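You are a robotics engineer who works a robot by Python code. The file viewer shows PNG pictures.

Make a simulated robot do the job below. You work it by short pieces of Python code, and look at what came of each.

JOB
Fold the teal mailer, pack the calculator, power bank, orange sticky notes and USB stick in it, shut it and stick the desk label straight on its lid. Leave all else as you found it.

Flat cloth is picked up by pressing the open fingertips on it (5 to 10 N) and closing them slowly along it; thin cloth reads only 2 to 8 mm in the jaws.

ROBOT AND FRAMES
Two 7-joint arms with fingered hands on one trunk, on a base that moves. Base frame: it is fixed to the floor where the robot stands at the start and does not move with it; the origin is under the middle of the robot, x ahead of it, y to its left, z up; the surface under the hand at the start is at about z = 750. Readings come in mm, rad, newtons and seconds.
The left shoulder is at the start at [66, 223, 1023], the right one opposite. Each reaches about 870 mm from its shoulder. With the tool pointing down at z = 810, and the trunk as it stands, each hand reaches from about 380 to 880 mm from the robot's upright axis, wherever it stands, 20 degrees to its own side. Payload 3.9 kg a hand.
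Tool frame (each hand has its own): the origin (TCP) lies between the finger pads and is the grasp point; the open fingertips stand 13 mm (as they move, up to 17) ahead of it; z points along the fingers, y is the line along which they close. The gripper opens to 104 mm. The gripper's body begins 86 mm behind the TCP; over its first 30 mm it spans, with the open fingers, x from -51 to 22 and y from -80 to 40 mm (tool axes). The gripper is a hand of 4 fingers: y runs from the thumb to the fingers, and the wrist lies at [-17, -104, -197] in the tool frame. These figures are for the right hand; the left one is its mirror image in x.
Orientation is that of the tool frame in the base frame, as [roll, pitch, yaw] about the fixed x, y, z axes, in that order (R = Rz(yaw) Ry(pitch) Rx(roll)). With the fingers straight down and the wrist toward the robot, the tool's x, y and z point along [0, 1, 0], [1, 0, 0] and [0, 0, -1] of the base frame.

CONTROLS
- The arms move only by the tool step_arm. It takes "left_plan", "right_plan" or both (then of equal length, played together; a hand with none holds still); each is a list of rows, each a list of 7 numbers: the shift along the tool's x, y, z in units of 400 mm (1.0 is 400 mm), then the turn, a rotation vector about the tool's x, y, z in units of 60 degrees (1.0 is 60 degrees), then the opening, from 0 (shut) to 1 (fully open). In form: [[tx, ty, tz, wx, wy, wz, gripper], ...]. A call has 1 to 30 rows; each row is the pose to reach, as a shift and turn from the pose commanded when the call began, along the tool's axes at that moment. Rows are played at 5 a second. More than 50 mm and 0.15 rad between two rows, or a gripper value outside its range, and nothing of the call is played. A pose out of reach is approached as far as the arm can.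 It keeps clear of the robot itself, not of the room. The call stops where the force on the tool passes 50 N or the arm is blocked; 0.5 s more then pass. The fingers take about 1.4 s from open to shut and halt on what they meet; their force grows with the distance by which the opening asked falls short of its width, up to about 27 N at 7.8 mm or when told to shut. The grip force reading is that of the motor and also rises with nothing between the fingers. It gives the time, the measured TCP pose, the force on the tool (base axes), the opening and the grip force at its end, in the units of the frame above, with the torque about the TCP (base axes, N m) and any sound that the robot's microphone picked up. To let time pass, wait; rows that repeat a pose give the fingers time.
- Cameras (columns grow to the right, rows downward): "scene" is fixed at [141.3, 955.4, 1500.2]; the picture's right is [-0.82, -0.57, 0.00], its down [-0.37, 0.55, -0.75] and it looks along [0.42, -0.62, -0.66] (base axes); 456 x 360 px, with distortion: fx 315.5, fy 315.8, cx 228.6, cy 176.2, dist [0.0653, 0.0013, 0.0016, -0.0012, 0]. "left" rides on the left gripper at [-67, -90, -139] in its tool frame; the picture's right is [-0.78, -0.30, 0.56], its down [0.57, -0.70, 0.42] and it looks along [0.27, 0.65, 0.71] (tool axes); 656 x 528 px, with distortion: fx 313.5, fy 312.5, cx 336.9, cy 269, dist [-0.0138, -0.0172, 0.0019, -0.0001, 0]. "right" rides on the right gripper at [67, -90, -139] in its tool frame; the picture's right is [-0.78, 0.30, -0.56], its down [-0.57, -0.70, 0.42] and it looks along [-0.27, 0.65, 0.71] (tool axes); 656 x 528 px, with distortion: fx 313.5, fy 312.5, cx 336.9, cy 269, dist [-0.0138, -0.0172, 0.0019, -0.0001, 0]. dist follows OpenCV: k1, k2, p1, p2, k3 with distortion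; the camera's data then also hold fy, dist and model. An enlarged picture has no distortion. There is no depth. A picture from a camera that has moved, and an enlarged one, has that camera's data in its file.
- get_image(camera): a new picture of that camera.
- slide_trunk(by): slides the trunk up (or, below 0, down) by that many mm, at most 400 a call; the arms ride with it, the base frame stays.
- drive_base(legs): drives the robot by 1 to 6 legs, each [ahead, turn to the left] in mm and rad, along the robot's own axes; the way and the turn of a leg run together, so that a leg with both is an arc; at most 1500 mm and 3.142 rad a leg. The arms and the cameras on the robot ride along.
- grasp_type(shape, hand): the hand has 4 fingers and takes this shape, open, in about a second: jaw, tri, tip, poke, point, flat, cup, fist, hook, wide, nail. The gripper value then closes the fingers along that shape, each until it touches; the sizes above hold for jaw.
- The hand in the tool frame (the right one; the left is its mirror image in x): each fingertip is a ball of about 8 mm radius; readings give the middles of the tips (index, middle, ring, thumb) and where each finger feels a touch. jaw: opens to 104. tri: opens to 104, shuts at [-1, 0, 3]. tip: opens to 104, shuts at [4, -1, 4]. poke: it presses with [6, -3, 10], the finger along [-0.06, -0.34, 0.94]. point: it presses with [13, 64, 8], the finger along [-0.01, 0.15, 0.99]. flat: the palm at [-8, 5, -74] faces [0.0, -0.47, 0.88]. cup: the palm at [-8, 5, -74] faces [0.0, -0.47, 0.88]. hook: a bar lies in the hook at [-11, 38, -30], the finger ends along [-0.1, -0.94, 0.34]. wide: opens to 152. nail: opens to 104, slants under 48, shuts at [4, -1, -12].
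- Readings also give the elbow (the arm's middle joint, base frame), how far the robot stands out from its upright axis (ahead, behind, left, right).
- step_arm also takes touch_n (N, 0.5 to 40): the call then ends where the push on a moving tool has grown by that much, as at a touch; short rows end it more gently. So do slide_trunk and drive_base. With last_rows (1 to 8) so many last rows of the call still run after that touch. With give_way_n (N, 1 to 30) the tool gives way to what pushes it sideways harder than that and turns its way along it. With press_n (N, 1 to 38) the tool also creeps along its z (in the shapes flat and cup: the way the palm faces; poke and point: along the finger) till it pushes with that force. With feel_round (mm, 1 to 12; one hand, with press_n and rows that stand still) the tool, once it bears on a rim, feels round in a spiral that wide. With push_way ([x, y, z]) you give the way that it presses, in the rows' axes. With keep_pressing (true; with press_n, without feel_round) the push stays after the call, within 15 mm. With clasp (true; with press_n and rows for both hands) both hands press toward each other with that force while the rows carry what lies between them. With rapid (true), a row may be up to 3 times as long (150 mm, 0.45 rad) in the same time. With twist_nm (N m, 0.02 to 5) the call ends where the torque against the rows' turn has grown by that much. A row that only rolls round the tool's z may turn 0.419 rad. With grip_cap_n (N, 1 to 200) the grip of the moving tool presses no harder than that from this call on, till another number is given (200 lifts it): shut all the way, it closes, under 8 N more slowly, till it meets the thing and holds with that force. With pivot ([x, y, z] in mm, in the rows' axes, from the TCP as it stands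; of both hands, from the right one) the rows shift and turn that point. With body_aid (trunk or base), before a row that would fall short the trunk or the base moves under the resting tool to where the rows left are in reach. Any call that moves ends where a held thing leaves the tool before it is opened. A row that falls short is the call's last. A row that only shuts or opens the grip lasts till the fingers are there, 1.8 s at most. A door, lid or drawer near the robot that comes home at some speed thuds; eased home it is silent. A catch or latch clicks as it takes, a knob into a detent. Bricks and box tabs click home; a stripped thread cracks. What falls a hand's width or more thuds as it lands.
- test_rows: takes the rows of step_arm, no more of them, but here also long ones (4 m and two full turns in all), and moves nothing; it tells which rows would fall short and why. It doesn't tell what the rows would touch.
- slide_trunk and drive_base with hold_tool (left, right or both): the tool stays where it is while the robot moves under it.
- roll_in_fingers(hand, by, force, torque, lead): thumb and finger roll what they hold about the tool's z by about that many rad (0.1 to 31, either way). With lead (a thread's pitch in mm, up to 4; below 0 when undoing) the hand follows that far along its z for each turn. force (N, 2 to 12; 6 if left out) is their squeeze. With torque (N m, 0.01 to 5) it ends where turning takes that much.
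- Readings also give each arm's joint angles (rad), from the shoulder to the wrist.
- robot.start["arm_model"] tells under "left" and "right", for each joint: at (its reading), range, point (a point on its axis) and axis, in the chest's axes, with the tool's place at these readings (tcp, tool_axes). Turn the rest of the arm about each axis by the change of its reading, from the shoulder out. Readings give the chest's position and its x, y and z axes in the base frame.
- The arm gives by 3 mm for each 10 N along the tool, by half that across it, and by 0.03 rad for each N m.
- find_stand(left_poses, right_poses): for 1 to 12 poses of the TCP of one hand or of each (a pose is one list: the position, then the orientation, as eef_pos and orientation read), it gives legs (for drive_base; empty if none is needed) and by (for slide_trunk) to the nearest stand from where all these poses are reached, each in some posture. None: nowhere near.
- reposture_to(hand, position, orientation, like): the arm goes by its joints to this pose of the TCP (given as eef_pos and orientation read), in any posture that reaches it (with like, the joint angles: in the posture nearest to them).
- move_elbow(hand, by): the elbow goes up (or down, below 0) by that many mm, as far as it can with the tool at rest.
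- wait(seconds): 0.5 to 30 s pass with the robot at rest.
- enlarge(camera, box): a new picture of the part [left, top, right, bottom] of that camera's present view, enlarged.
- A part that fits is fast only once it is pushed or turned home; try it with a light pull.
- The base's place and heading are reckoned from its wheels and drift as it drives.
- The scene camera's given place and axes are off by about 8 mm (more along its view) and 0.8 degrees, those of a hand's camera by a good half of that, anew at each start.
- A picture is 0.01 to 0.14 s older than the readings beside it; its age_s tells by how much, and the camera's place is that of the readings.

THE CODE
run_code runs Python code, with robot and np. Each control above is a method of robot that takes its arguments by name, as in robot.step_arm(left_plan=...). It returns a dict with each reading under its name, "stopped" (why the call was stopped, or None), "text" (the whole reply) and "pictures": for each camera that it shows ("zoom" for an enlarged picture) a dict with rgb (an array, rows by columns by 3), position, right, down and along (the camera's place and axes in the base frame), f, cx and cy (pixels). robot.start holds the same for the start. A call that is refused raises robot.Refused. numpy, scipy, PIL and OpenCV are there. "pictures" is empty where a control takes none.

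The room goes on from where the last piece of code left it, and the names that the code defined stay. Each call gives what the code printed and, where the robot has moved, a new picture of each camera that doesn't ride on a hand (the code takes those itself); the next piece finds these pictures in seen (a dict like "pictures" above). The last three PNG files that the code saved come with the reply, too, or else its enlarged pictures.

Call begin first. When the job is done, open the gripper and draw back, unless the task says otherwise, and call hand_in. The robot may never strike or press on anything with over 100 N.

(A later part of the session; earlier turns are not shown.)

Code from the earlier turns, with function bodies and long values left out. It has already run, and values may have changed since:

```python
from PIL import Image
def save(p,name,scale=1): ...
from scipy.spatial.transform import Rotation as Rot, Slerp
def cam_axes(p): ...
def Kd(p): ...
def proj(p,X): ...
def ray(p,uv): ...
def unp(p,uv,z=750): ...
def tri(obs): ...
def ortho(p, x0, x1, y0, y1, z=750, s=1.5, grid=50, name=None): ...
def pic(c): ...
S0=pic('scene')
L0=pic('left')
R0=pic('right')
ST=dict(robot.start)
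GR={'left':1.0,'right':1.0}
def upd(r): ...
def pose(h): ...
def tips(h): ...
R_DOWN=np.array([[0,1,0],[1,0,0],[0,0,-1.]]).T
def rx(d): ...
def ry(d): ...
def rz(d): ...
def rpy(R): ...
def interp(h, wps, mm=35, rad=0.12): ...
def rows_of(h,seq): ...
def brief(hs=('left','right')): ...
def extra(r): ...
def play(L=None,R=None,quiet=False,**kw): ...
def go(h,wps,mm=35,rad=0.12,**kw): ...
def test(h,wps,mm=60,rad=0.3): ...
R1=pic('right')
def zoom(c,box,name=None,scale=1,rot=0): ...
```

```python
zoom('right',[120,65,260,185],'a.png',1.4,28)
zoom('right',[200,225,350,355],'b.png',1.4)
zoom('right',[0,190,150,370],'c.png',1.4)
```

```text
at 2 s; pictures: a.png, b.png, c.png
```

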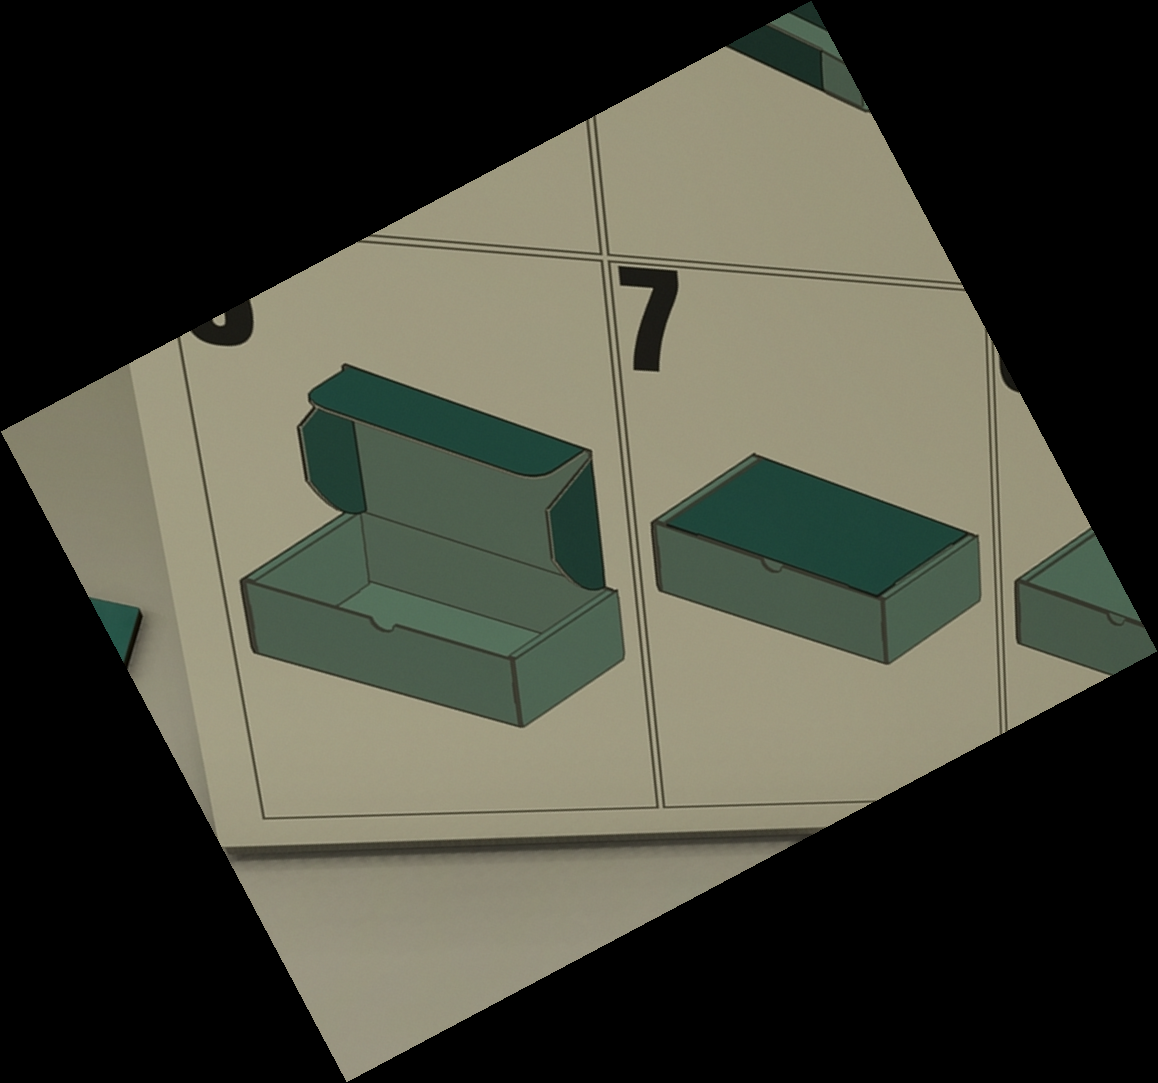

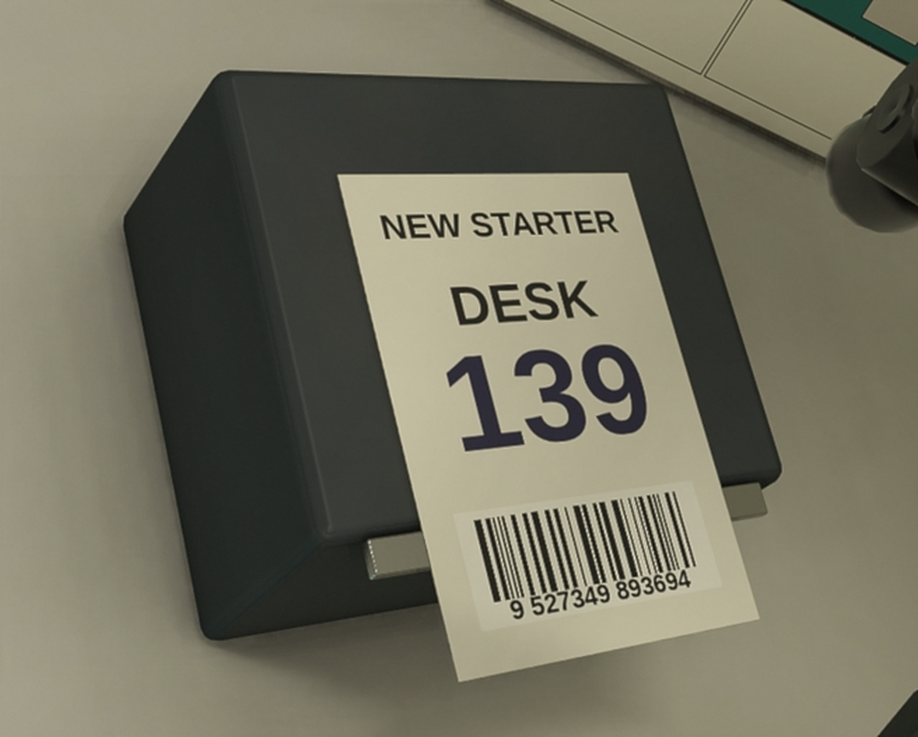

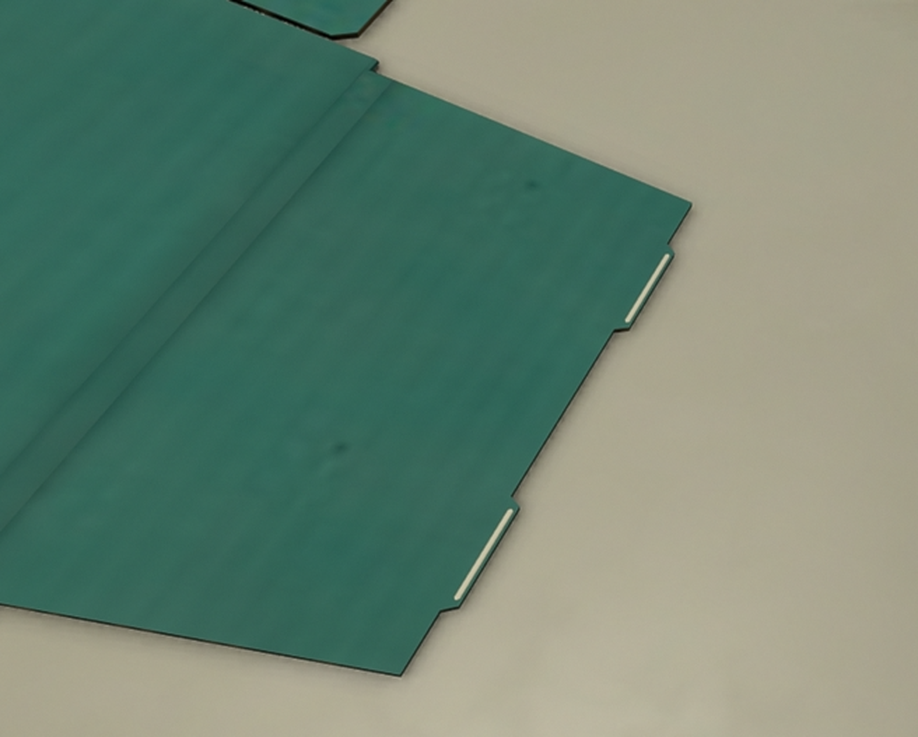

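```python
VIEWS=[]
def snap(c):
    p=pic(c);p=dict(p);p['cam']=c
    if c!='scene': p['hp']=pose(c)
    return p
for p,c,hp in((L0,'left',(np.array(robot.start['left_eef_pos']),Rot.from_euler('xyz',robot.start['left_orientation']).as_matrix())),(R0,'right',(np.array(robot.start['right_eef_pos']),Rot.from_euler('xyz',robot.start['right_orientation']).as_matrix()))):
    q=dict(p);q['cam']=c;q['hp']=hp;VIEWS.append(q)
VIEWS.append(snap('right'))
r=go('right',[([520,-330,980],rz(-10)@R_DOWN)],quiet=True)
CARD1=zoom('right',[230,60,430,240],'a.png',1.5,30)
VIEWS.append(snap('right'))
r=go('right',[([520,-200,1010],rz(0)@R_DOWN),([560,-30,1000],rz(10)@R_DOWN)],quiet=True)
VIEWS.append(snap('right'));save(VIEWS[-1],'b.png')
r=go('right',[([520,120,960],rz(0)@R_DOWN)])
VIEWS.append(snap('right'))
r=upd(robot.grasp_type(shape='nail',hand='right'));print(r['text'])
VIEWS.append(snap('left'));save(VIEWS[-1],'c.png')
```

```text
t 8.3 stopped: None | right joints allow a turn about the tool's z of: [1.222, -0.873] | stops so far: 1
right p [521.4 118.5 961.8] rpy [179.9   0.1  90.2] F [-0.7  0.6 -0.1] w 103.8 gf 0.0
t: 9.2
left_eef_pos: [360.1, 487.0, 968.5]
left_orientation: [3.14, 0.002, 1.57]
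left_wrist_force: [0.0, 0.1, 0.1]
left_ft_torque: [0.0, 0.01, -0.01]
left_grip_width: 103.5
left_gripper_force: 0.0
left_shape: jaw
left_fingertips: [[-11.7, 59.0, 3.1], [11.0, 60.3, 4.4], [34.9, 59.6, 0.1], [-0.5, -59.4, 1.3]]
left_joint angles: [-0.197, 0.99, 1.004, 2.299, 1.374, -1.869, 0.192]
left_elbow: [38.9, 476.0, 882.2]
right_eef_pos: [521.3, 118.6, 961.8]
right_orientation: [3.14, 0.001, 1.574]
right_wrist_force: [-0.2, 0.7, -0.5]
right_ft_torque: [0.02, 0.02, -0.05]
right_grip_width: 98.3
right_gripper_force: 0.0
right_shape: nail
right_fingertips: [[11.8, 57.5, 2.6], [-11.3, -3.2, -44.6], [-29.5, -6.8, -48.7], [0.3, -60.4, 1.0]]
right_joint angles: [1.709, 0.515, -1.07, 1.51, -2.025, 1.651, -1.864]
right_elbow: [373.6, -234.0, 1106.0]
trunk travel left (down, up): [-475.0, 465.0]
robot x, y, heading: [0.9, 1.4, 0.0]
stands out: [588.0, 235.0, 546.0, 303.0]
chest position: [-0.1, 1.1, 1022.9]
chest axes: [[1.0, 0.0, -0.0001], [0.0, 1.0, -0.0002], [0.0001, 0.0002, 1.0]]
stops so far: 1
at 9 s; pictures: scene, a.png, b.png, c.png
```

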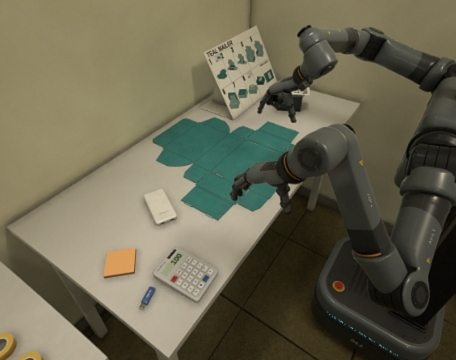

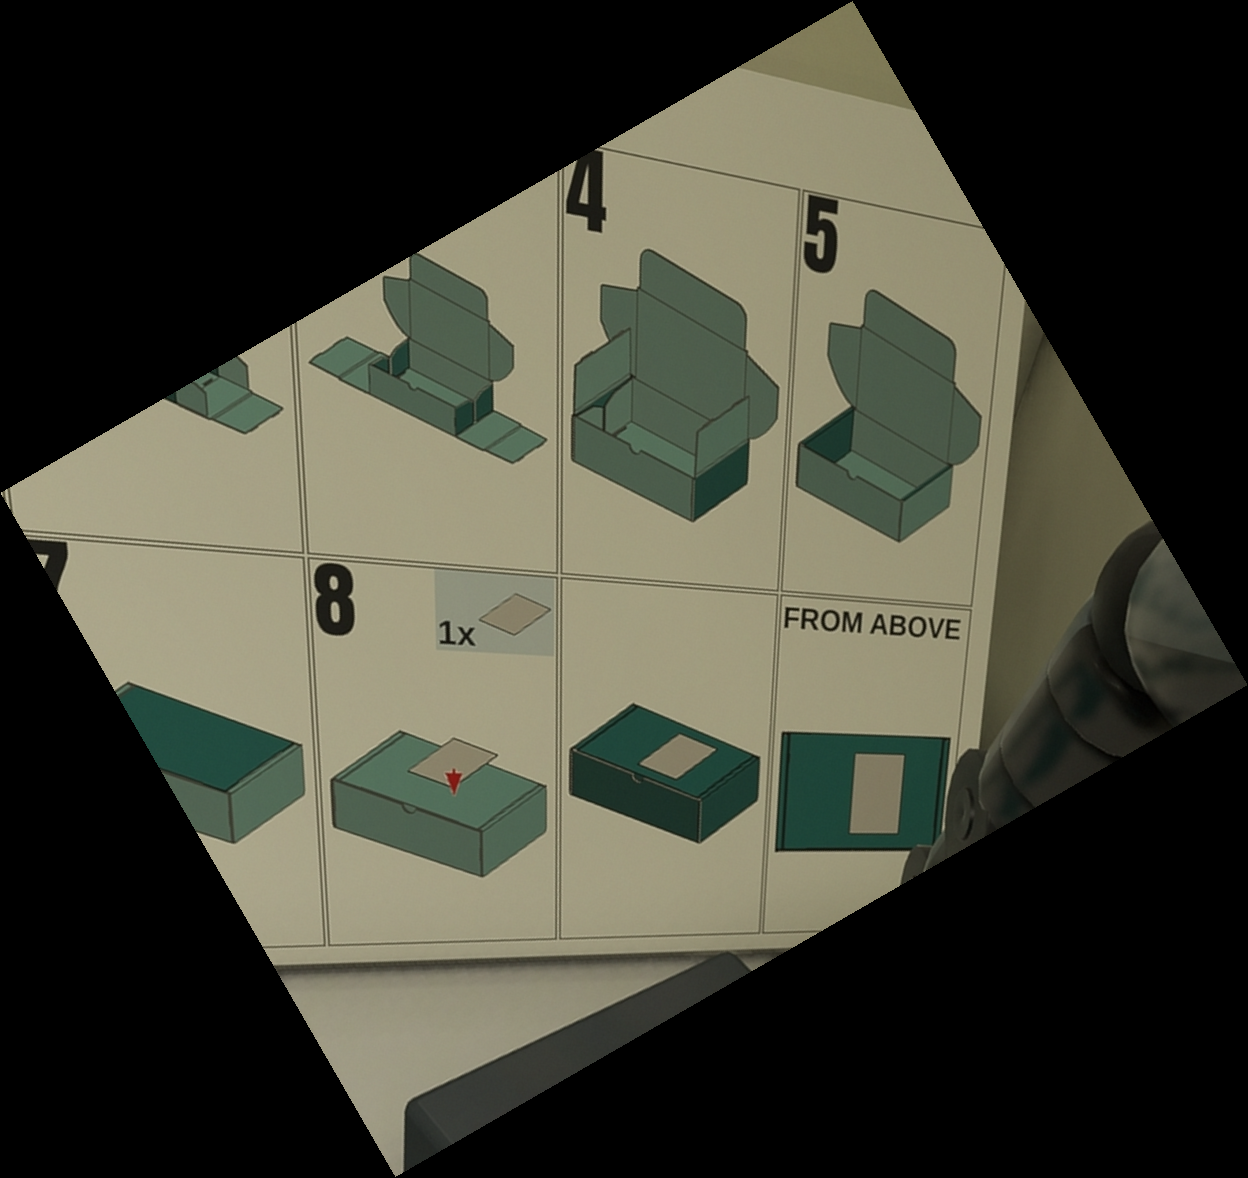

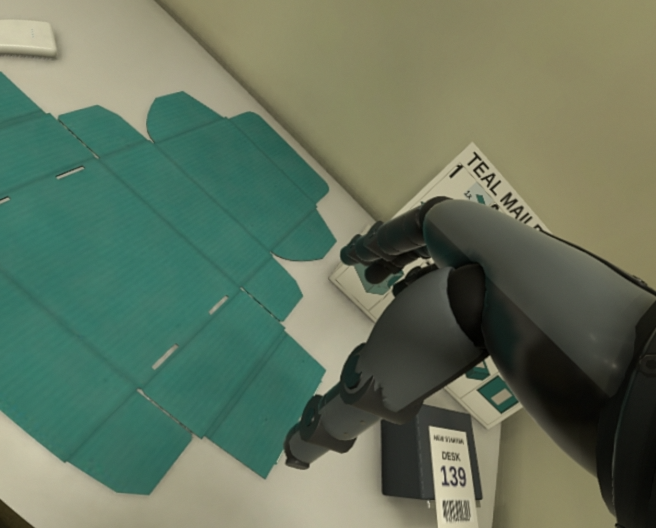

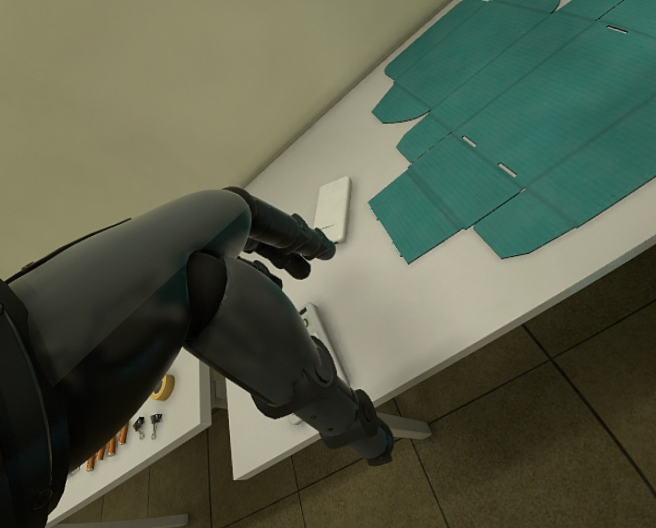

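```python
for v in VIEWS: print(v['cam'],v['hp'][0],np.round(np.degrees(rpy(v['hp'][1])),1))
save(VIEWS[3],'a.png',1.5)
S1=snap('scene');zoom('scene',[256,0,456,160],'b.png',2)
```

```text
left [360.1 488.9 969.4] [179.9   0.1  90. ]
right [505.6   1.4 944.3] [180.    0.   90.1]
right [ 519.8 -287.2 1008.6] [179.9   0.1  75.2]
right [ 521.6 -305.8  995.3] [180.    0.3  77.1]
right [ 557.3  -27.6 1001.9] [179.9  -0.2 100.2]
right [521.4 118.5 961.8] [179.9   0.1  90.2]
left [360.1 487.  968.5] [179.9   0.1  90. ]
at 9 s; pictures: a.png, b.png
```

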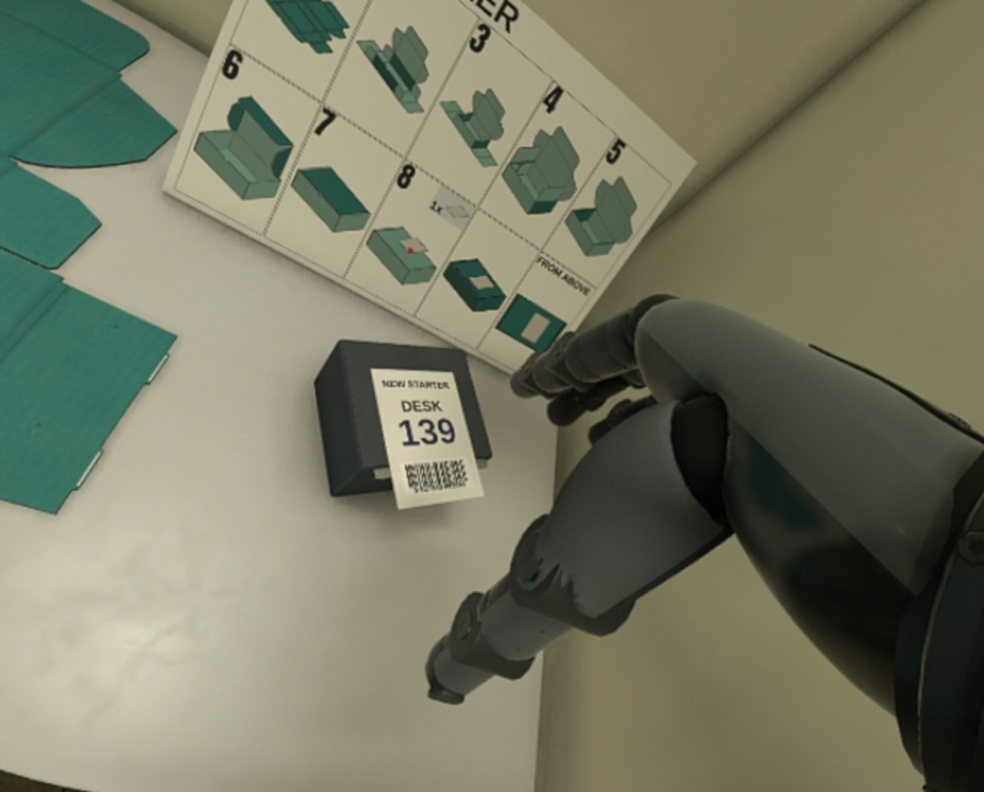

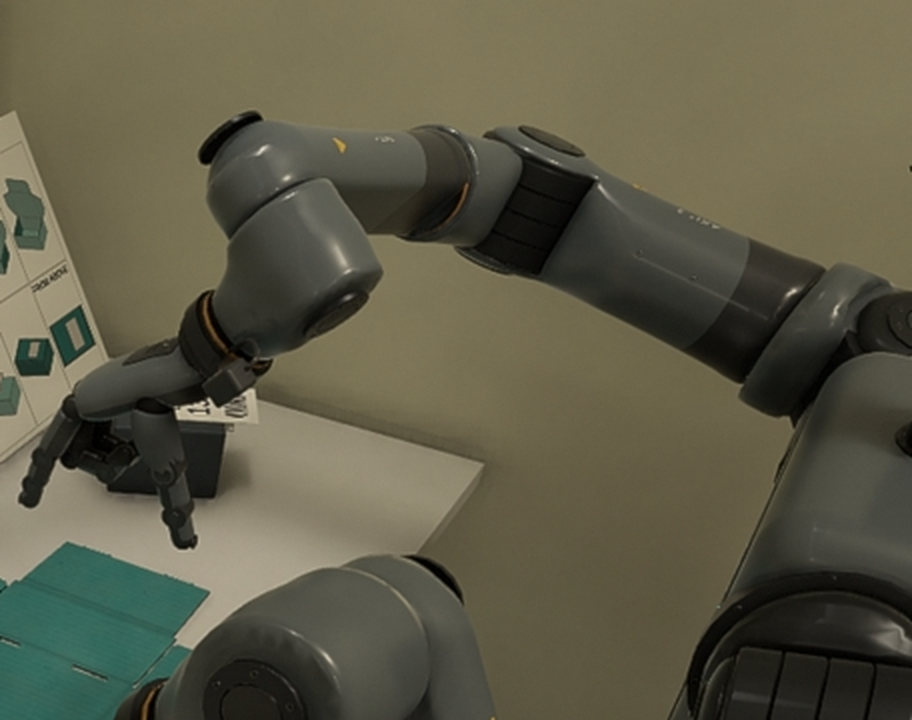

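```python
_play=play
def play(L=None,R=None,quiet=False,**kw):
    r=_play(L=L,R=R,quiet=quiet,**kw)
    if quiet and r['stopped']: print('!! stopped',r['stopped']);brief()
    return r
r=go('left',[([480,400,1000],R_DOWN)]);print(ST['left_elbow'])
r=upd(robot.drive_base(legs=[[0,0.61],[140,0],[0,-1.22],[-140,0],[0,0.61]]))
print(r['stopped'],ST['robot x, y, heading'],extra(r));brief();print(ST['left_elbow'],ST['right_elbow'])
```

```text
t 10.7 stopped: None | left joints allow a turn about the tool's z of: [1.92, -2.443] | stops so far: 1
left p [479.7 402.2 999.4] rpy [-179.7   -0.1   90.1] F [-0.1 -0.4 -0.4] w 103.5 gf 0.0
[88.6, 514.9, 1010.9]
None [2.9, 160.5, -0.003] stops so far: 1
left p [ 486.3  558.1 1000. ] rpy [180.    0.1  89.6] F [-0.7 -0.3  0. ] w 103.5 gf 0.0
right p [525.1 275.4 961.2] rpy [179.9   0.   89.7] F [0.6 0.  0.5] w 98.0 gf 0.1
[98.0, 673.1, 1013.3] [379.4, -76.6, 1108.9]
at 20 s; pictures: scene
```

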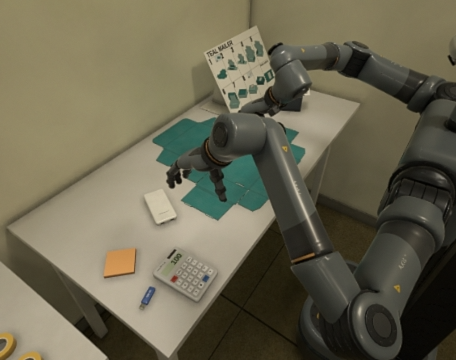

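```python
def both(wl,wr,mm=35,rad=0.12,**kw):
    L=interp('left',wl,mm,rad) if wl else None;R=interp('right',wr,mm,rad) if wr else None
    return play(L=L,R=R,**kw)
def mir(p,yc=160): return [p[0],2*yc-p[1],p[2]]
M=np.diag([1,-1,1.]);MX=np.diag([-1,1,1.])
def mirR(R): return M@R@MX
r=upd(robot.grasp_type(shape='nail',hand='left'))
VIEWS=[]
for p,R in [([520,-40,1000],R_DOWN),([620,-20,960],rz(30)@R_DOWN),([560,30,900],rz(45)@R_DOWN),([500,-60,880],rz(15)@R_DOWN),([480,-30,1000],rz(20)@ry(15)@R_DOWN)]:
    r=both([(mir(p),mirR(R))],[(p,R)],quiet=True)
    r=upd(robot.wait(seconds=0.5))
    VIEWS.append(snap('left'));VIEWS.append(snap('right'))
    print(ST['right_elbow'],ST['left_elbow'],ST['right_eef_pos'])
def sheet(ps,name,cols=3,sc=0.62):
    ims=[Image.fromarray(p['rgb'].astype(np.uint8)) if isinstance(p,dict) else p for p in ps]
    ims=[i.resize((int(i.width*sc),int(i.height*sc)),Image.LANCZOS) for i in ims]
    w=max(i.width for i in ims);h=max(i.height for i in ims);rows=(len(ims)+cols-1)//cols
    S=Image.new('RGB',(w*cols,h*rows))
    for k,i in enumerate(ims):S.paste(i,((k%cols)*w,(k//cols)*h))
    S.save(name)
sheet(VIEWS,'a.png',4,0.5)
```

```text
[211.3, -311.3, 1108.5] [124.2, 572.5, 1241.1] [521.4, -39.6, 999.2]
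[260.5, -289.4, 1067.6] [219.4, 548.3, 1210.7] [605.6, -23.2, 964.5]
[265.1, -290.8, 1069.2] [217.9, 551.9, 1205.8] [604.5, -22.8, 963.8]
[156.0, -336.5, 1094.2] [129.1, 631.5, 1157.1] [498.2, -59.1, 880.6]
[234.7, -307.0, 1097.3] [146.4, 576.0, 1229.7] [481.5, -28.4, 1000.0]
at 32 s; pictures: scene, a.png
```

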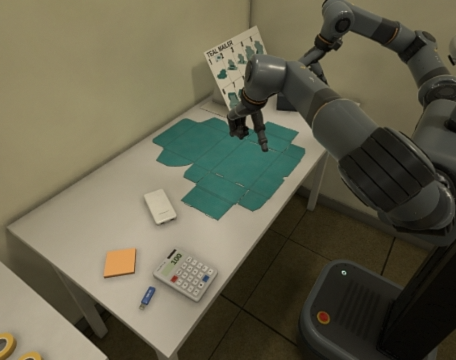

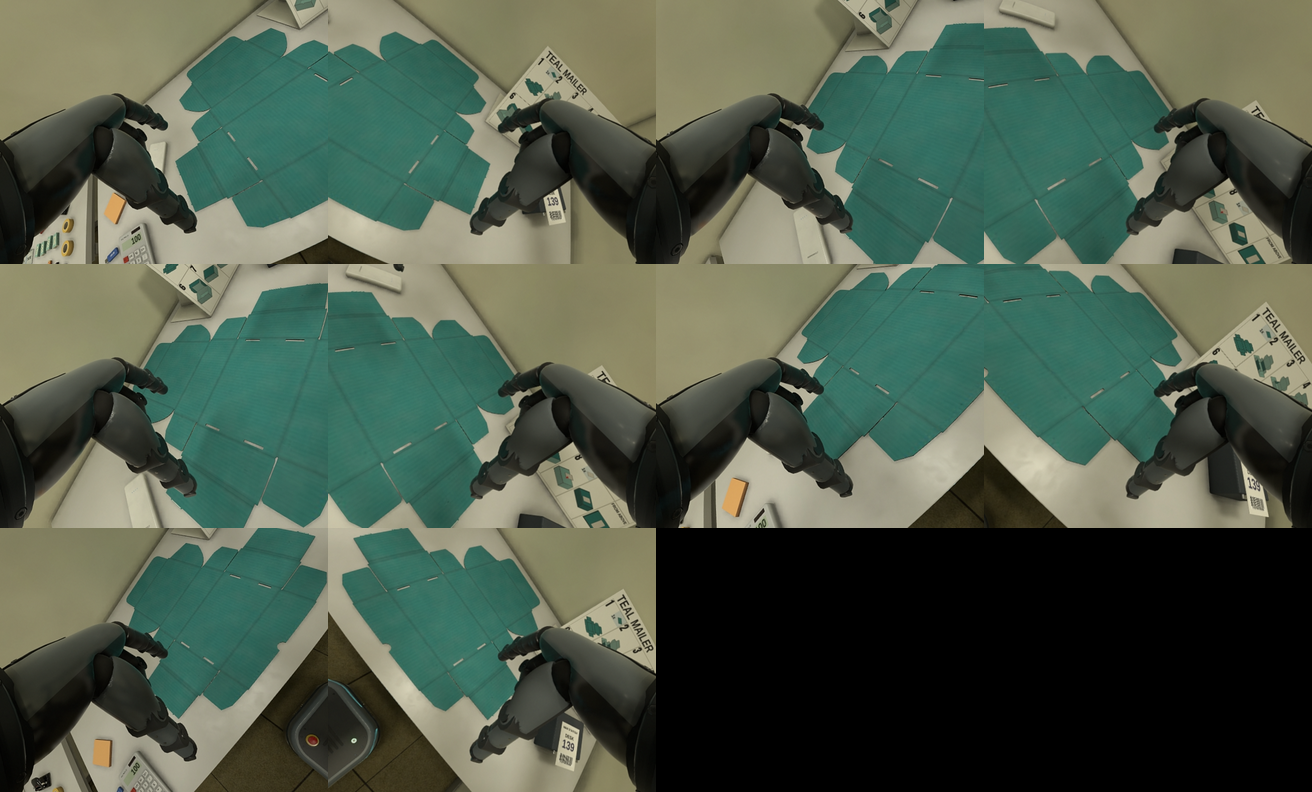

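```python
def extra(r):
    known=('t:','left_','right_','trunk travel','robot x','stands out','chest ')
    ls=[l for l in r['text'].split('\n') if l.strip() and (not l.startswith(known) or 'touch' in l or 'feel' in l) and 'joints allow' not in l]
    return ' | '.join(ls)
def play(L=None,R=None,quiet=False,**kw):
    r=_play(L=L,R=R,quiet=quiet,**kw)
    if quiet and (r['stopped'] or 'short' in r['text']): print('!! stopped',r['stopped'],extra(r));brief()
    return r
Z1=zoom('right',[20,10,400,400]);Z2=zoom('left',[256,10,636,400])
print(Z1['rgb'].shape)
a=ortho(Z1,420,730,-160,180,z=752,s=3.2,grid=20,name='a.png')
b=ortho(Z1,700,1010,-60,300,z=752,s=3.2,grid=20,name='b.png')
```

```text
(527, 656, 3)
at 32 s; pictures: a.png, b.png
```

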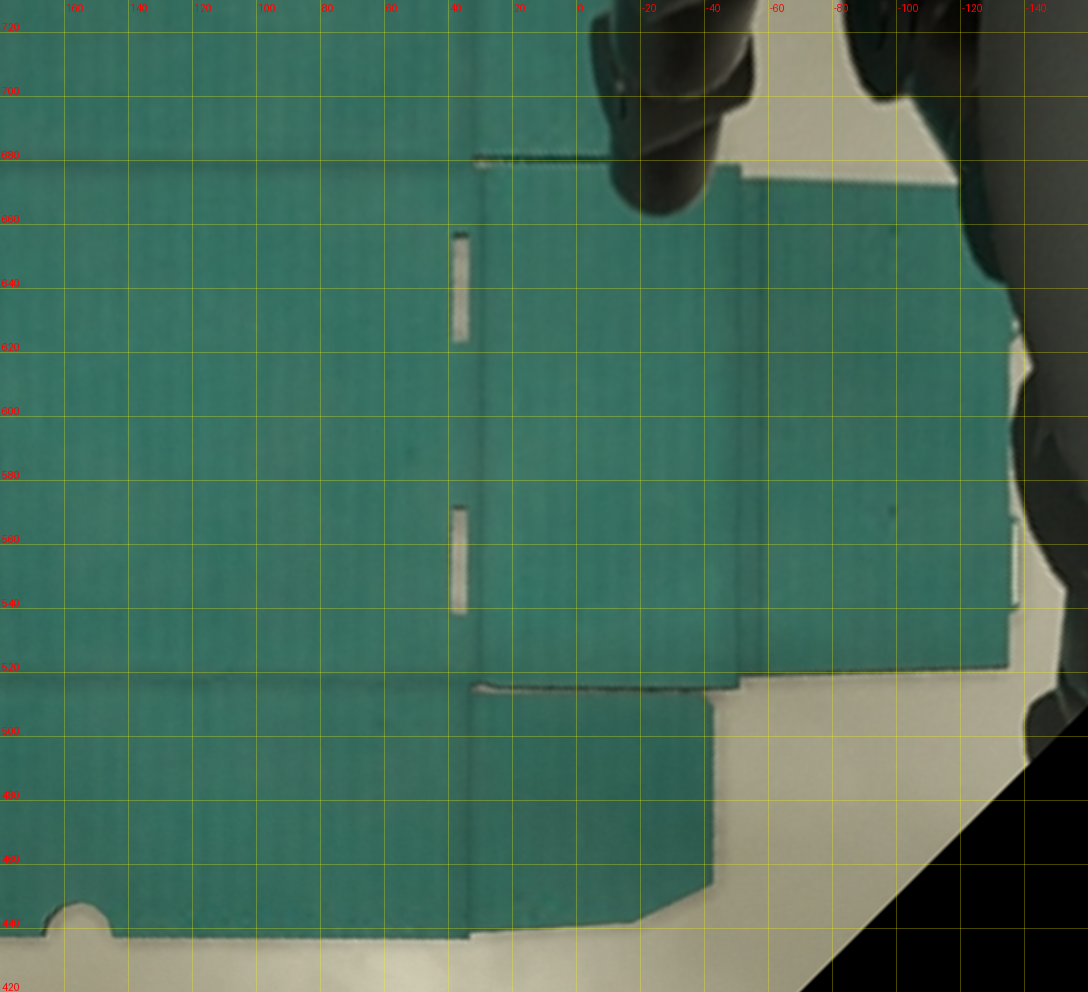

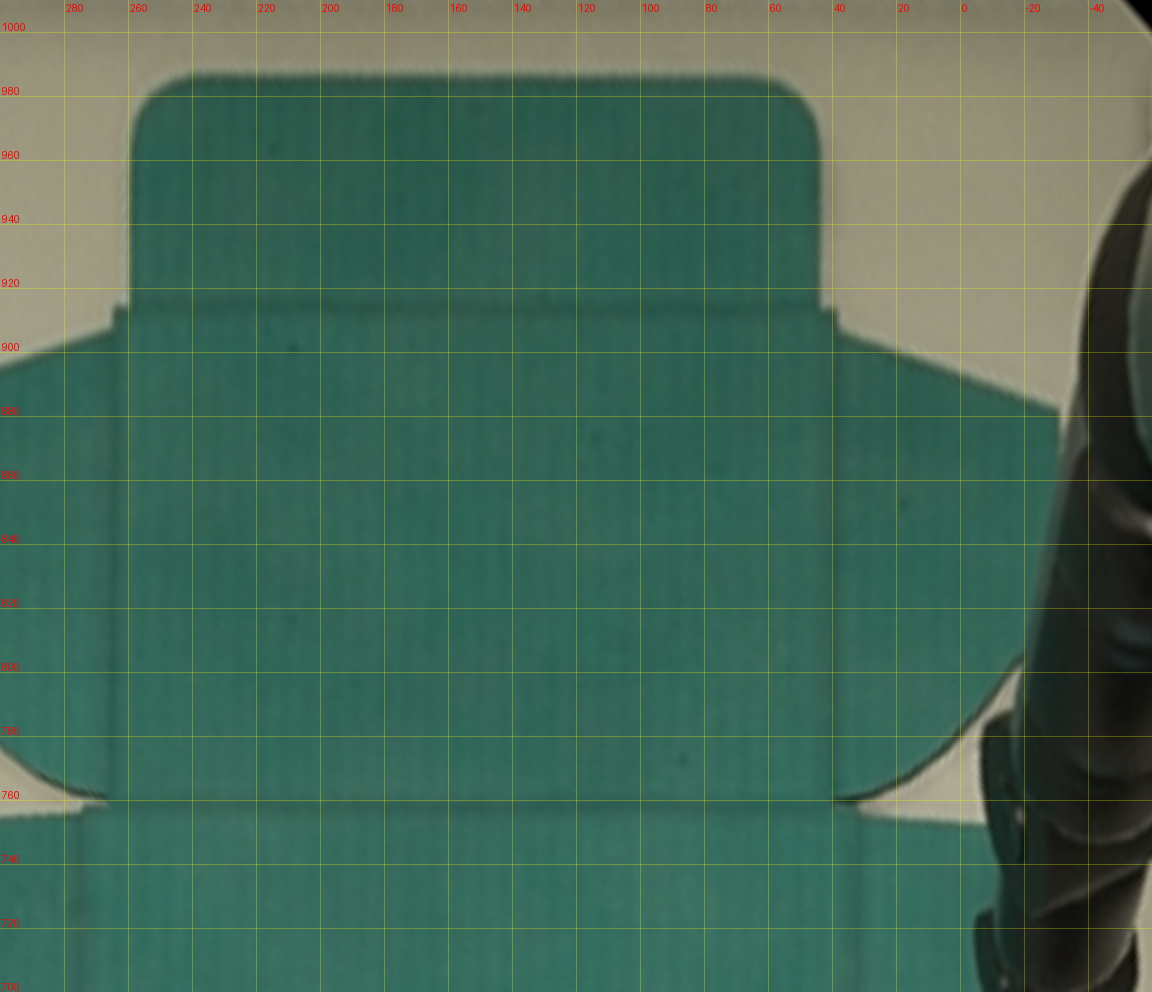

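```python
from scipy.optimize import least_squares
from scipy.ndimage import map_coordinates, gaussian_filter
A_=80.5;B_=124.5;HW=80.;EW=121.;TH=1.6
def arc(c,r,a0,a1,n=5): return [(c[0]+r*np.cos(a),c[1]+r*np.sin(a)) for a in np.radians(np.linspace(a0,a1,n))]
# each panel: local (s outwards from hinge, t along hinge); frame: e1 outward, e2 along, n = inner face normal
EAR=[(0,2.5),(73,2.5),(76.5,6),(76.5,63),(51,75),(0,78.5)]
DUST=[(0,2),(12,3.5),(24,8.5),(36,18),(48,32),(59,48),(69.5,69),(69.5,123),(0,148)]
INNER=[(0,-78),(77,-75.5),(77,-58),(80,-56),(80,-29),(77,-27),(77,27),(80,29),(80,56),(77,58),(77,75.5),(0,78)]
FRONT=[(0,-EW),(HW,-EW),(HW,-10.5)]+arc((HW,0),10.5,-90,-270,7)+[(HW,EW),(0,EW)]
TUCK=[(0,-108),(50,-108)]+arc((50.5,-86),22,-90,0)+arc((50.5,86),22,0,90)+[(0,108)]
NAMES=['F','B','FL','FR','BL','BR','SL','SR','HL','HR','IL','IR','LID','T','DL','DR']
def child(fr,o,e1,e2,ang):
    O,E1,E2,N=fr
    O2=O+o[0]*E1+o[1]*E2;d=e1[0]*E1+e1[1]*E2;t=e2[0]*E1+e2[1]*E2
    c,s=np.cos(np.radians(ang)),np.sin(np.radians(ang))
    return (O2,c*d+s*N,t,c*N-s*d)
def frames(bp,ang):
    a=lambda k:ang.get(k,0.)
    th=np.radians(bp[2]);z=bp[3] if len(bp)>3 else ZT
    base=(np.array([bp[0],bp[1],z+TH/2]),np.array([np.cos(th),np.sin(th),0]),np.array([-np.sin(th),np.cos(th),0]),np.array([0,0,1.]))
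    f={'base':base}
    f['F']=child(base,(-A_,0),(-1,0),(0,1),a('F'));f['B']=child(base,(A_,0),(1,0),(0,1),a('B'))
    for w in 'FB':
        for sd,sg in(('L',1),('R',-1)): f[w+sd]=child(f[w],(0,sg*EW),(0,sg),(1,0),a(w+sd))
    f['LID']=child(f['B'],(HW,0),(1,0),(0,1),a('LID'));f['T']=child(f['LID'],(155.5,0),(1,0),(0,1),a('T'))
    for sd,sg in(('L',1),('R',-1)):
        f['S'+sd]=child(base,(0,sg*B_),(0,sg),(1,0),a('S'+sd))
        f['H'+sd]=child(f['S'+sd],(81,0),(1,0),(0,1),a('H'+sd))
        f['I'+sd]=child(f['H'+sd],(6.5,0),(1,0),(0,1),a('I'+sd))
        f['D'+sd]=child(f['LID'],(0,sg*113.5),(0,sg),(1,0),a('D'+sd))
    return f
rect=lambda s,t:[(0,-t),(s,-t),(s,t),(0,t)]
POLY={'base':[(-A_,-B_),(A_,-B_),(A_,B_),(-A_,B_)],'F':FRONT,'B':rect(HW,EW),'LID':rect(155.5,113.5),'T':TUCK}
for sd in 'LR':
    POLY['F'+sd]=EAR;POLY['B'+sd]=EAR;POLY['S'+sd]=rect(81,82);POLY['H'+sd]=rect(6.5,78);POLY['I'+sd]=INNER;POLY['D'+sd]=DUST
def P3(fr,s,t,n=0): return fr[0]+np.multiply.outer(s,fr[1])+np.multiply.outer(t,fr[2])+np.multiply.outer(n+0*np.asarray(s),fr[3])
def poly3(f,k): q=np.array(POLY[k]);return P3(f[k],q[:,0],q[:,1])
ZT=750.
CAL={c:np.zeros(6) for c in('left','right','scene')}
def corr(p,cal=None):
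    cal=(cal or CAL)[p['cam']];q=dict(p)
    A=cam_axes(p);U,_,Vt=np.linalg.svd(A);A=U@Vt
    if p['cam']=='scene': Rb=np.eye(3)
    else: Rb=p['hp'][1]
    dR=Rot.from_rotvec(Rb@np.radians(cal[3:])).as_matrix()
    A2=A@dR.T
    q['position']=np.array(p['position'])+Rb@cal[:3];q['right'],q['down'],q['along']=A2
    return q
# outline samples (panel, s,t, outward normal)
def outline_samples(step=9):
    out=[]
    def add(k,a,b):
        a=np.array(a,float);b=np.array(b,float);L=np.linalg.norm(b-a)
        if L<14:return
        d=(b-a)/L;n=np.array([d[1],-d[0]]);c=np.mean(POLY[k],0)
        if n@(a-c)<0:n=-n
        for t in np.linspace(5,L-5,max(2,int(L/step))):out.append((k,*(a+d*t),*n))
    add('F',(HW,-EW),(HW,-10.5));add('F',(HW,10.5),(HW,EW))
    add('T',(0,-108),(50,-108));add('T',(0,108),(50,108));add('T',(72.5,-86),(72.5,86))
    for sd in 'LR':
        for w in 'FB':
            add(w+sd,EAR[2],EAR[3]);add(w+sd,EAR[3],EAR[4])
        add('F'+sd,EAR[4],EAR[5])
        add('I'+sd,INNER[0],INNER[1]);add('I'+sd,INNER[5],INNER[6]);add('I'+sd,INNER[10],INNER[11])
        add('D'+sd,DUST[6],DUST[7]);add('D'+sd,DUST[7],DUST[8])
    return out
OS=outline_samples()
def os3(bp,ang={}):
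    f=frames(bp,ang)
    X=np.array([P3(f[k],s,t) for k,s,t,a,b in OS]);N=np.array([a*f[k][1]+b*f[k][2] for k,s,t,a,b in OS])
    return X,N
def sil(p,X,N):
    facing=((p['position']-X)*N).sum(1)>0
    X=X.copy();X[:,2]+=np.where(facing,-TH/2,TH/2);return X
def find_edges(p,X,N,w=8):
    X=sil(p,X,N);u=proj(p,X);T=np.cross(N,[0,0,1.]);ut=proj(p,X+T)-u;un=proj(p,X+N)-u
    n=np.c_[ut[:,1],-ut[:,0]];n/=np.linalg.norm(n,axis=1,keepdims=True)+1e-9;n*=np.sign((n*un).sum(1))[:,None]
    im=p['rgb'].astype(float);H,W=im.shape[:2];res=[]
    ts=np.arange(-w,w+.01,.25)
    for i in range(len(X)):
        if not(w<u[i,0]<W-w and w<u[i,1]<H-w):continue
        pts=u[i]+ts[:,None]*n[i]
        r_=map_coordinates(im[...,0],[pts[:,1],pts[:,0]],order=1);g_=map_coordinates(im[...,1],[pts[:,1],pts[:,0]],order=1)
        a,b=r_[:4].mean(),r_[-4:].mean()
        if g_[:4].mean()<a*1.4 or g_[:4].mean()<60 or b<110 or g_[-4:].mean()>b*1.08:continue
        j=np.where(r_>(min(a,r_.min())+b)/2)[0][0]
        res.append((i,pts[j]-n[i]*.125,n[i]))
    return res
S0c=dict(S0);S0c['cam']='scene';S2=snap('scene');S3=zoom('scene',[140,105,310,230]);S3=dict(S3);S3['cam']='scene'
ALL=VIEWS+[S0c,S2,S3]
x=np.r_[597.5,156,0,750,np.zeros(18)]
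def unpack(x): return x[:4],{'left':x[4:10],'right':x[10:16],'scene':x[16:22]}
for it,w in enumerate([12,8,5,4]):
    bp,cal=unpack(x);X,N=os3(bp)
    E=[find_edges(corr(p,cal),X,N,w*(2 if p is S3 else 1)) for p in ALL]
    def res(x):
        bp,cal=unpack(x);X,N=os3(bp);o=[]
        for p,e in zip(ALL,E):
            if not e:continue
            q=corr(p,cal);i=[a[0] for a in e];u=proj(q,sil(q,X[i],N[i]))
            o.append(((u-np.array([a[1] for a in e]))*np.array([a[2] for a in e])).sum(1))
        pr=np.r_[x[4:7]/2.5,x[7:10]/.3,x[10:13]/2.5,x[13:16]/.3,x[16:19]/12,x[19:22]/.8,(x[3]-750)/3]
        return np.r_[np.concatenate(o),pr*3]
    s=least_squares(res,x,loss='soft_l1',f_scale=.7);x=s.x
    print([len(e) for e in E],np.round(np.median(abs(s.fun)),2))
bp,cal=unpack(x);print(np.round(bp,2),{k:np.round(v,2).tolist() for k,v in cal.items()})
```

```text
[94, 99, 77, 79, 61, 80, 71, 83, 113, 119, 91, 90, 113] 0.4
[115, 120, 93, 101, 65, 101, 77, 85, 113, 123, 104, 127, 128] 0.37
[116, 120, 96, 103, 79, 101, 85, 86, 138, 146, 134, 153, 148] 0.38
[116, 120, 96, 103, 81, 104, 102, 107, 139, 147, 134, 154, 157] 0.38
[598.  158.3  -0.1 757.3] {'left': [-2.76, 1.95, -1.23, 0.02, 0.17, 0.1], 'right': [4.4, 0.83, -5.93, 0.01, -0.11, -0.17], 'scene': [7.57, -6.95, -0.89, 0.19, 0.47, -0.33]}
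at 32 s; pictures: 067_zoom.png
```

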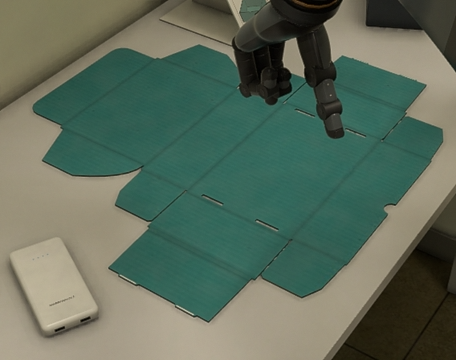

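```python
r=both([([520,400,960],mirR(rz(25)@R_DOWN),1)],[([560,100,850],R_DOWN,0.4)])
r=upd(robot.wait(seconds=1));print(ST['right_fingertips'],ST['right_grip_width'])
def zoom_at(c,X,half=40,name=None,scale=1,rot=0):
    p=snap(c);q=corr(p);u=proj(q,X)[0]
    H,W=p['rgb'].shape[:2]
    hx=half;hy=half*H/W
    cx=np.clip(u[0],hx,W-hx);cy=np.clip(u[1],hy,H-hy)
    z=dict(zoom(c,[cx-hx,cy-hy,cx+hx,cy+hy],name,scale,rot));z['cam']=c
    if c!='scene':z['hp']=pose(c)
    return z
p,R=pose('right')
zoom_at('left',p+[0,0,10],55,'a.png',1.3);zoom_at('right',p,70,'b.png',1.3)
```

```text
t 34.5 stopped: None | stops so far: 1
left p [520.6 397.9 958.6] rpy [-179.8    0.2   65.1] F [-0.1 -0.1 -0.2] w 98.1 gf 0.1
right p [561.4  97.8 850.1] rpy [179.8  -0.1  90.1] F [-1.1  0.7 -0.2] w 40.7 gf 0.1
[[10.0, 27.7, -12.4], [-10.7, -2.9, -45.9], [-30.0, -6.6, -53.9], [1.0, -28.9, -13.5]] 40.7
at 36 s; pictures: scene, a.png, b.png
```

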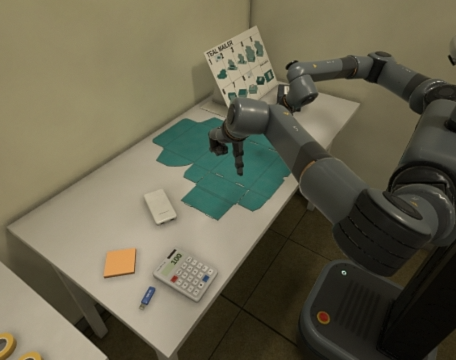

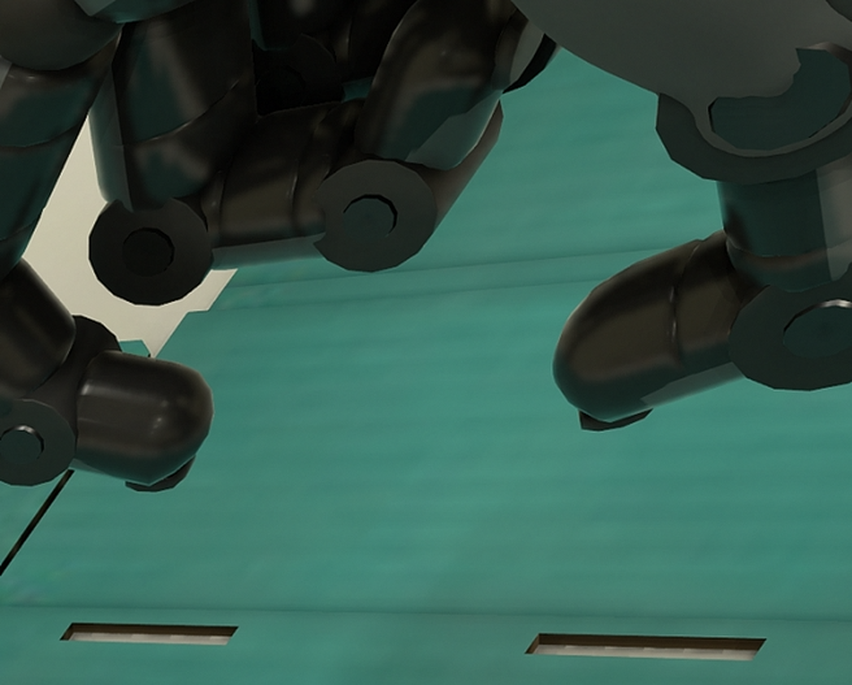

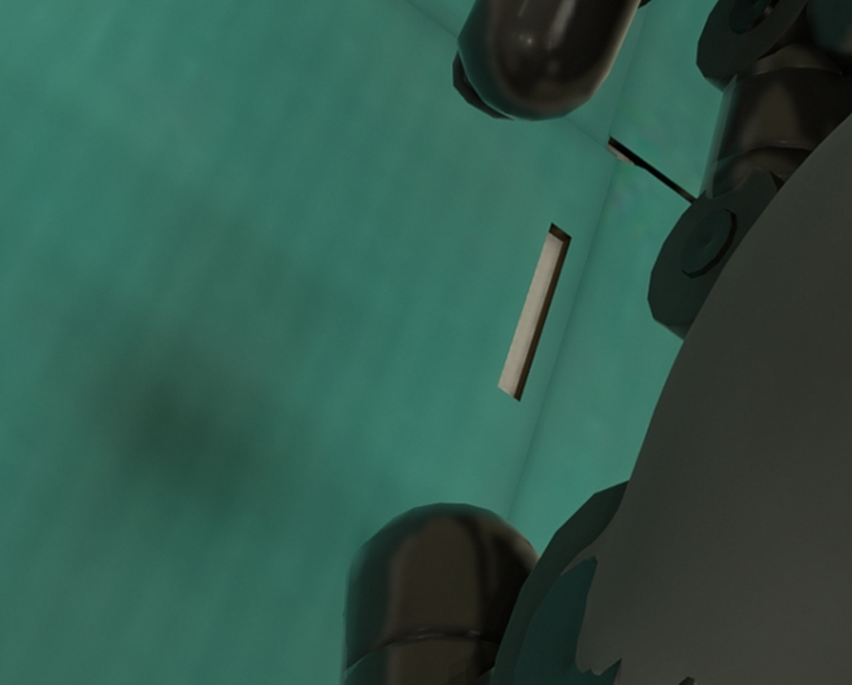

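```python
AM=robot.start['arm_model']
def fk(h,q,chest=None):
    m=AM[h];R=np.eye(3);t=np.zeros(3);pts=[];axs=[]
    for i in range(7):
        a=np.array(m['axis'][i]);a=a/np.linalg.norm(a);p=np.array(m['point'][i])
        pts.append(R@p+t);axs.append(R@a)
        Ri=Rot.from_rotvec(a*(q[i]-m['at'][i])).as_matrix()
        t=R@(p-Ri@p)+t;R=R@Ri
    c=np.array(ST['chest position']) if chest is None else np.array(chest,float)
    C=np.array(ST['chest axes']).T
    T=np.array(m['tool_axes']).T;U,_,Vt=np.linalg.svd(T);T=U@Vt
    return C@(R@np.array(m['tcp'])+t)+c,C@R@T,np.array(pts)@C.T+c,np.array(axs)@C.T
def ik(h,p,R,q0,chest=None,it=60,mid=0.02):
    rg=np.array(AM[h]['range']);q=np.clip(np.array(q0,float),rg[:,0],rg[:,1]);m=rg.mean(1);hw=(rg[:,1]-rg[:,0])/2
    for k in range(it):
        P,Rq,pts,ax=fk(h,q,chest)
        e=np.r_[(p-P)/300,Rot.from_matrix(R@Rq.T).as_rotvec()]
        J=np.r_[np.cross(ax,P-pts).T/300,ax.T]
        z=(q-m)/hw;w=1/(1+30*np.clip(abs(z)-.8,0,1)/.2)
        Jp=(w[:,None]*J.T)@np.linalg.inv(J@(w[:,None]*J.T)+1e-4*np.eye(6))
        dq=Jp@e+(np.eye(7)-Jp@J)@(-mid*z**5*5*(k<it-8))
        n=abs(dq).max()
        if n>.3:dq*=.3/n
        q=np.clip(q+dq,rg[:,0],rg[:,1])
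    P,Rq,pts,ax=fk(h,q,chest)
    err=np.linalg.norm(p-P)+300*np.linalg.norm(Rot.from_matrix(R@Rq.T).as_rotvec())
    return q,err,float(np.min(np.minimum(q-rg[:,0],rg[:,1]-q))),pts[3]
def Q(h):return np.array(ST[h+'_joint angles'])
for h in('left','right'):
    P,R,pts,ax=fk(h,Q(h));print(h,P,pose(h)[0],pts[3],ST[h+'_elbow'],np.round(Q(h),2).tolist())
r=go('right',[([470,-120,850],R_DOWN,0.4),([470,-120,775],R_DOWN,0.4)])
r=go('right',[([470,-120,735],R_DOWN,0.4)],mm=2,touch_n=2)
print(r['text']);print(tips('right'))
```

```text
left [521.2 399.6 959.7] [520.2 400.4 959.3] [ 125.5  629.  1171.9] [121.7, 629.0, 1168.8] [-0.45, 2.09, 0.7, 2.18, 1.84, -0.83, 0.42]
right [561.5  98.4 852.1] [561.5  97.8 850.1] [ 323.1 -235.2 1039.9] [319.9, -234.9, 1039.2] [1.28, 1.0, -1.04, 1.87, -2.13, 1.4, -2.02]
t 38.1 stopped: None | stops so far: 1
right p [ 467.1 -117.3  773.7] rpy [-179.8   -0.2   90.2] F [-0.7  0.1  0.7] w 40.8 gf 0.2
t 42.0 stopped: stopped in row 17 (right hand): the force on the tool changed by as much as was asked; the commanded pose now lies on the row's line, as far along as the tool got | right_touch: [[14.1, 22.8, -3.4], -, -, -] | stops so far: 1 | stopped in row 17 (right hand): the force on the tool changed by as much as was asked; the commanded pose now lies on the row's line, as far along as the tool got
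right p [ 470.1 -120.8  745.2] rpy [179.9   0.2  89.6] F [-0.4  0.1  1.1] w 40.7 gf 0.0
t: 42.0
left_eef_pos: [520.0, 400.3, 959.4]
left_orientation: [-3.14, 0.003, 1.136]
left_wrist_force: [0.0, 0.7, 0.3]
left_ft_torque: [0.04, 0.0, 0.02]
left_grip_width: 98.1
left_gripper_force: 0.0
left_shape: nail
left_fingertips: [[-13.1, 57.6, 3.0], [10.9, -3.5, -46.3], [29.4, -6.8, -53.9], [-0.5, -59.4, 1.3]]
left_joint angles: [-0.452, 2.094, 0.696, 2.185, 1.841, -0.833, 0.424]
left_elbow: [121.7, 629.0, 1168.8]
right_eef_pos: [470.1, -120.8, 745.2]
right_orientation: [3.139, 0.004, 1.563]
right_wrist_force: [-0.4, 0.1, 1.1]
right_ft_torque: [0.0, 0.0, -0.02]
right_grip_width: 40.7
right_gripper_force: 0.0
right_shape: nail
right_fingertips: [[10.0, 27.7, -12.4], [-10.7, -2.9, -45.9], [-30.0, -6.6, -53.9], [1.0, -28.9, -13.5]]
right_touch: [[14.1, 22.8, -3.4], -, -, -]
right_joint angles: [0.778, 1.772, -1.028, 2.197, -2.1, 0.77, -2.162]
right_elbow: [130.7, -341.0, 1088.0]
right joints allow a turn about the tool's z of: [5.585, -0.349]
trunk travel left (down, up): [-478.0, 462.0]
robot x, y, heading: [2.9, 160.5, -0.003]
stands out: [574.0, 237.0, 549.0, 577.0]
chest position: [4.2, 161.1, 1026.3]
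chest axes: [[1.0, -0.0075, 0.0], [0.0075, 1.0, 0.0], [0.0, 0.0, 1.0]]
stops so far: 1
stopped in row 17 (right hand): the force on the tool changed by as much as was asked; the commanded pose now lies on the row's line, as far along as the tool got
[[ 497.8 -111.   757.6]
 [ 467.  -131.3  791.1]
 [ 463.1 -150.5  799.2]
 [ 441.2 -119.5  758.6]]
at 42 s; pictures: scene
```

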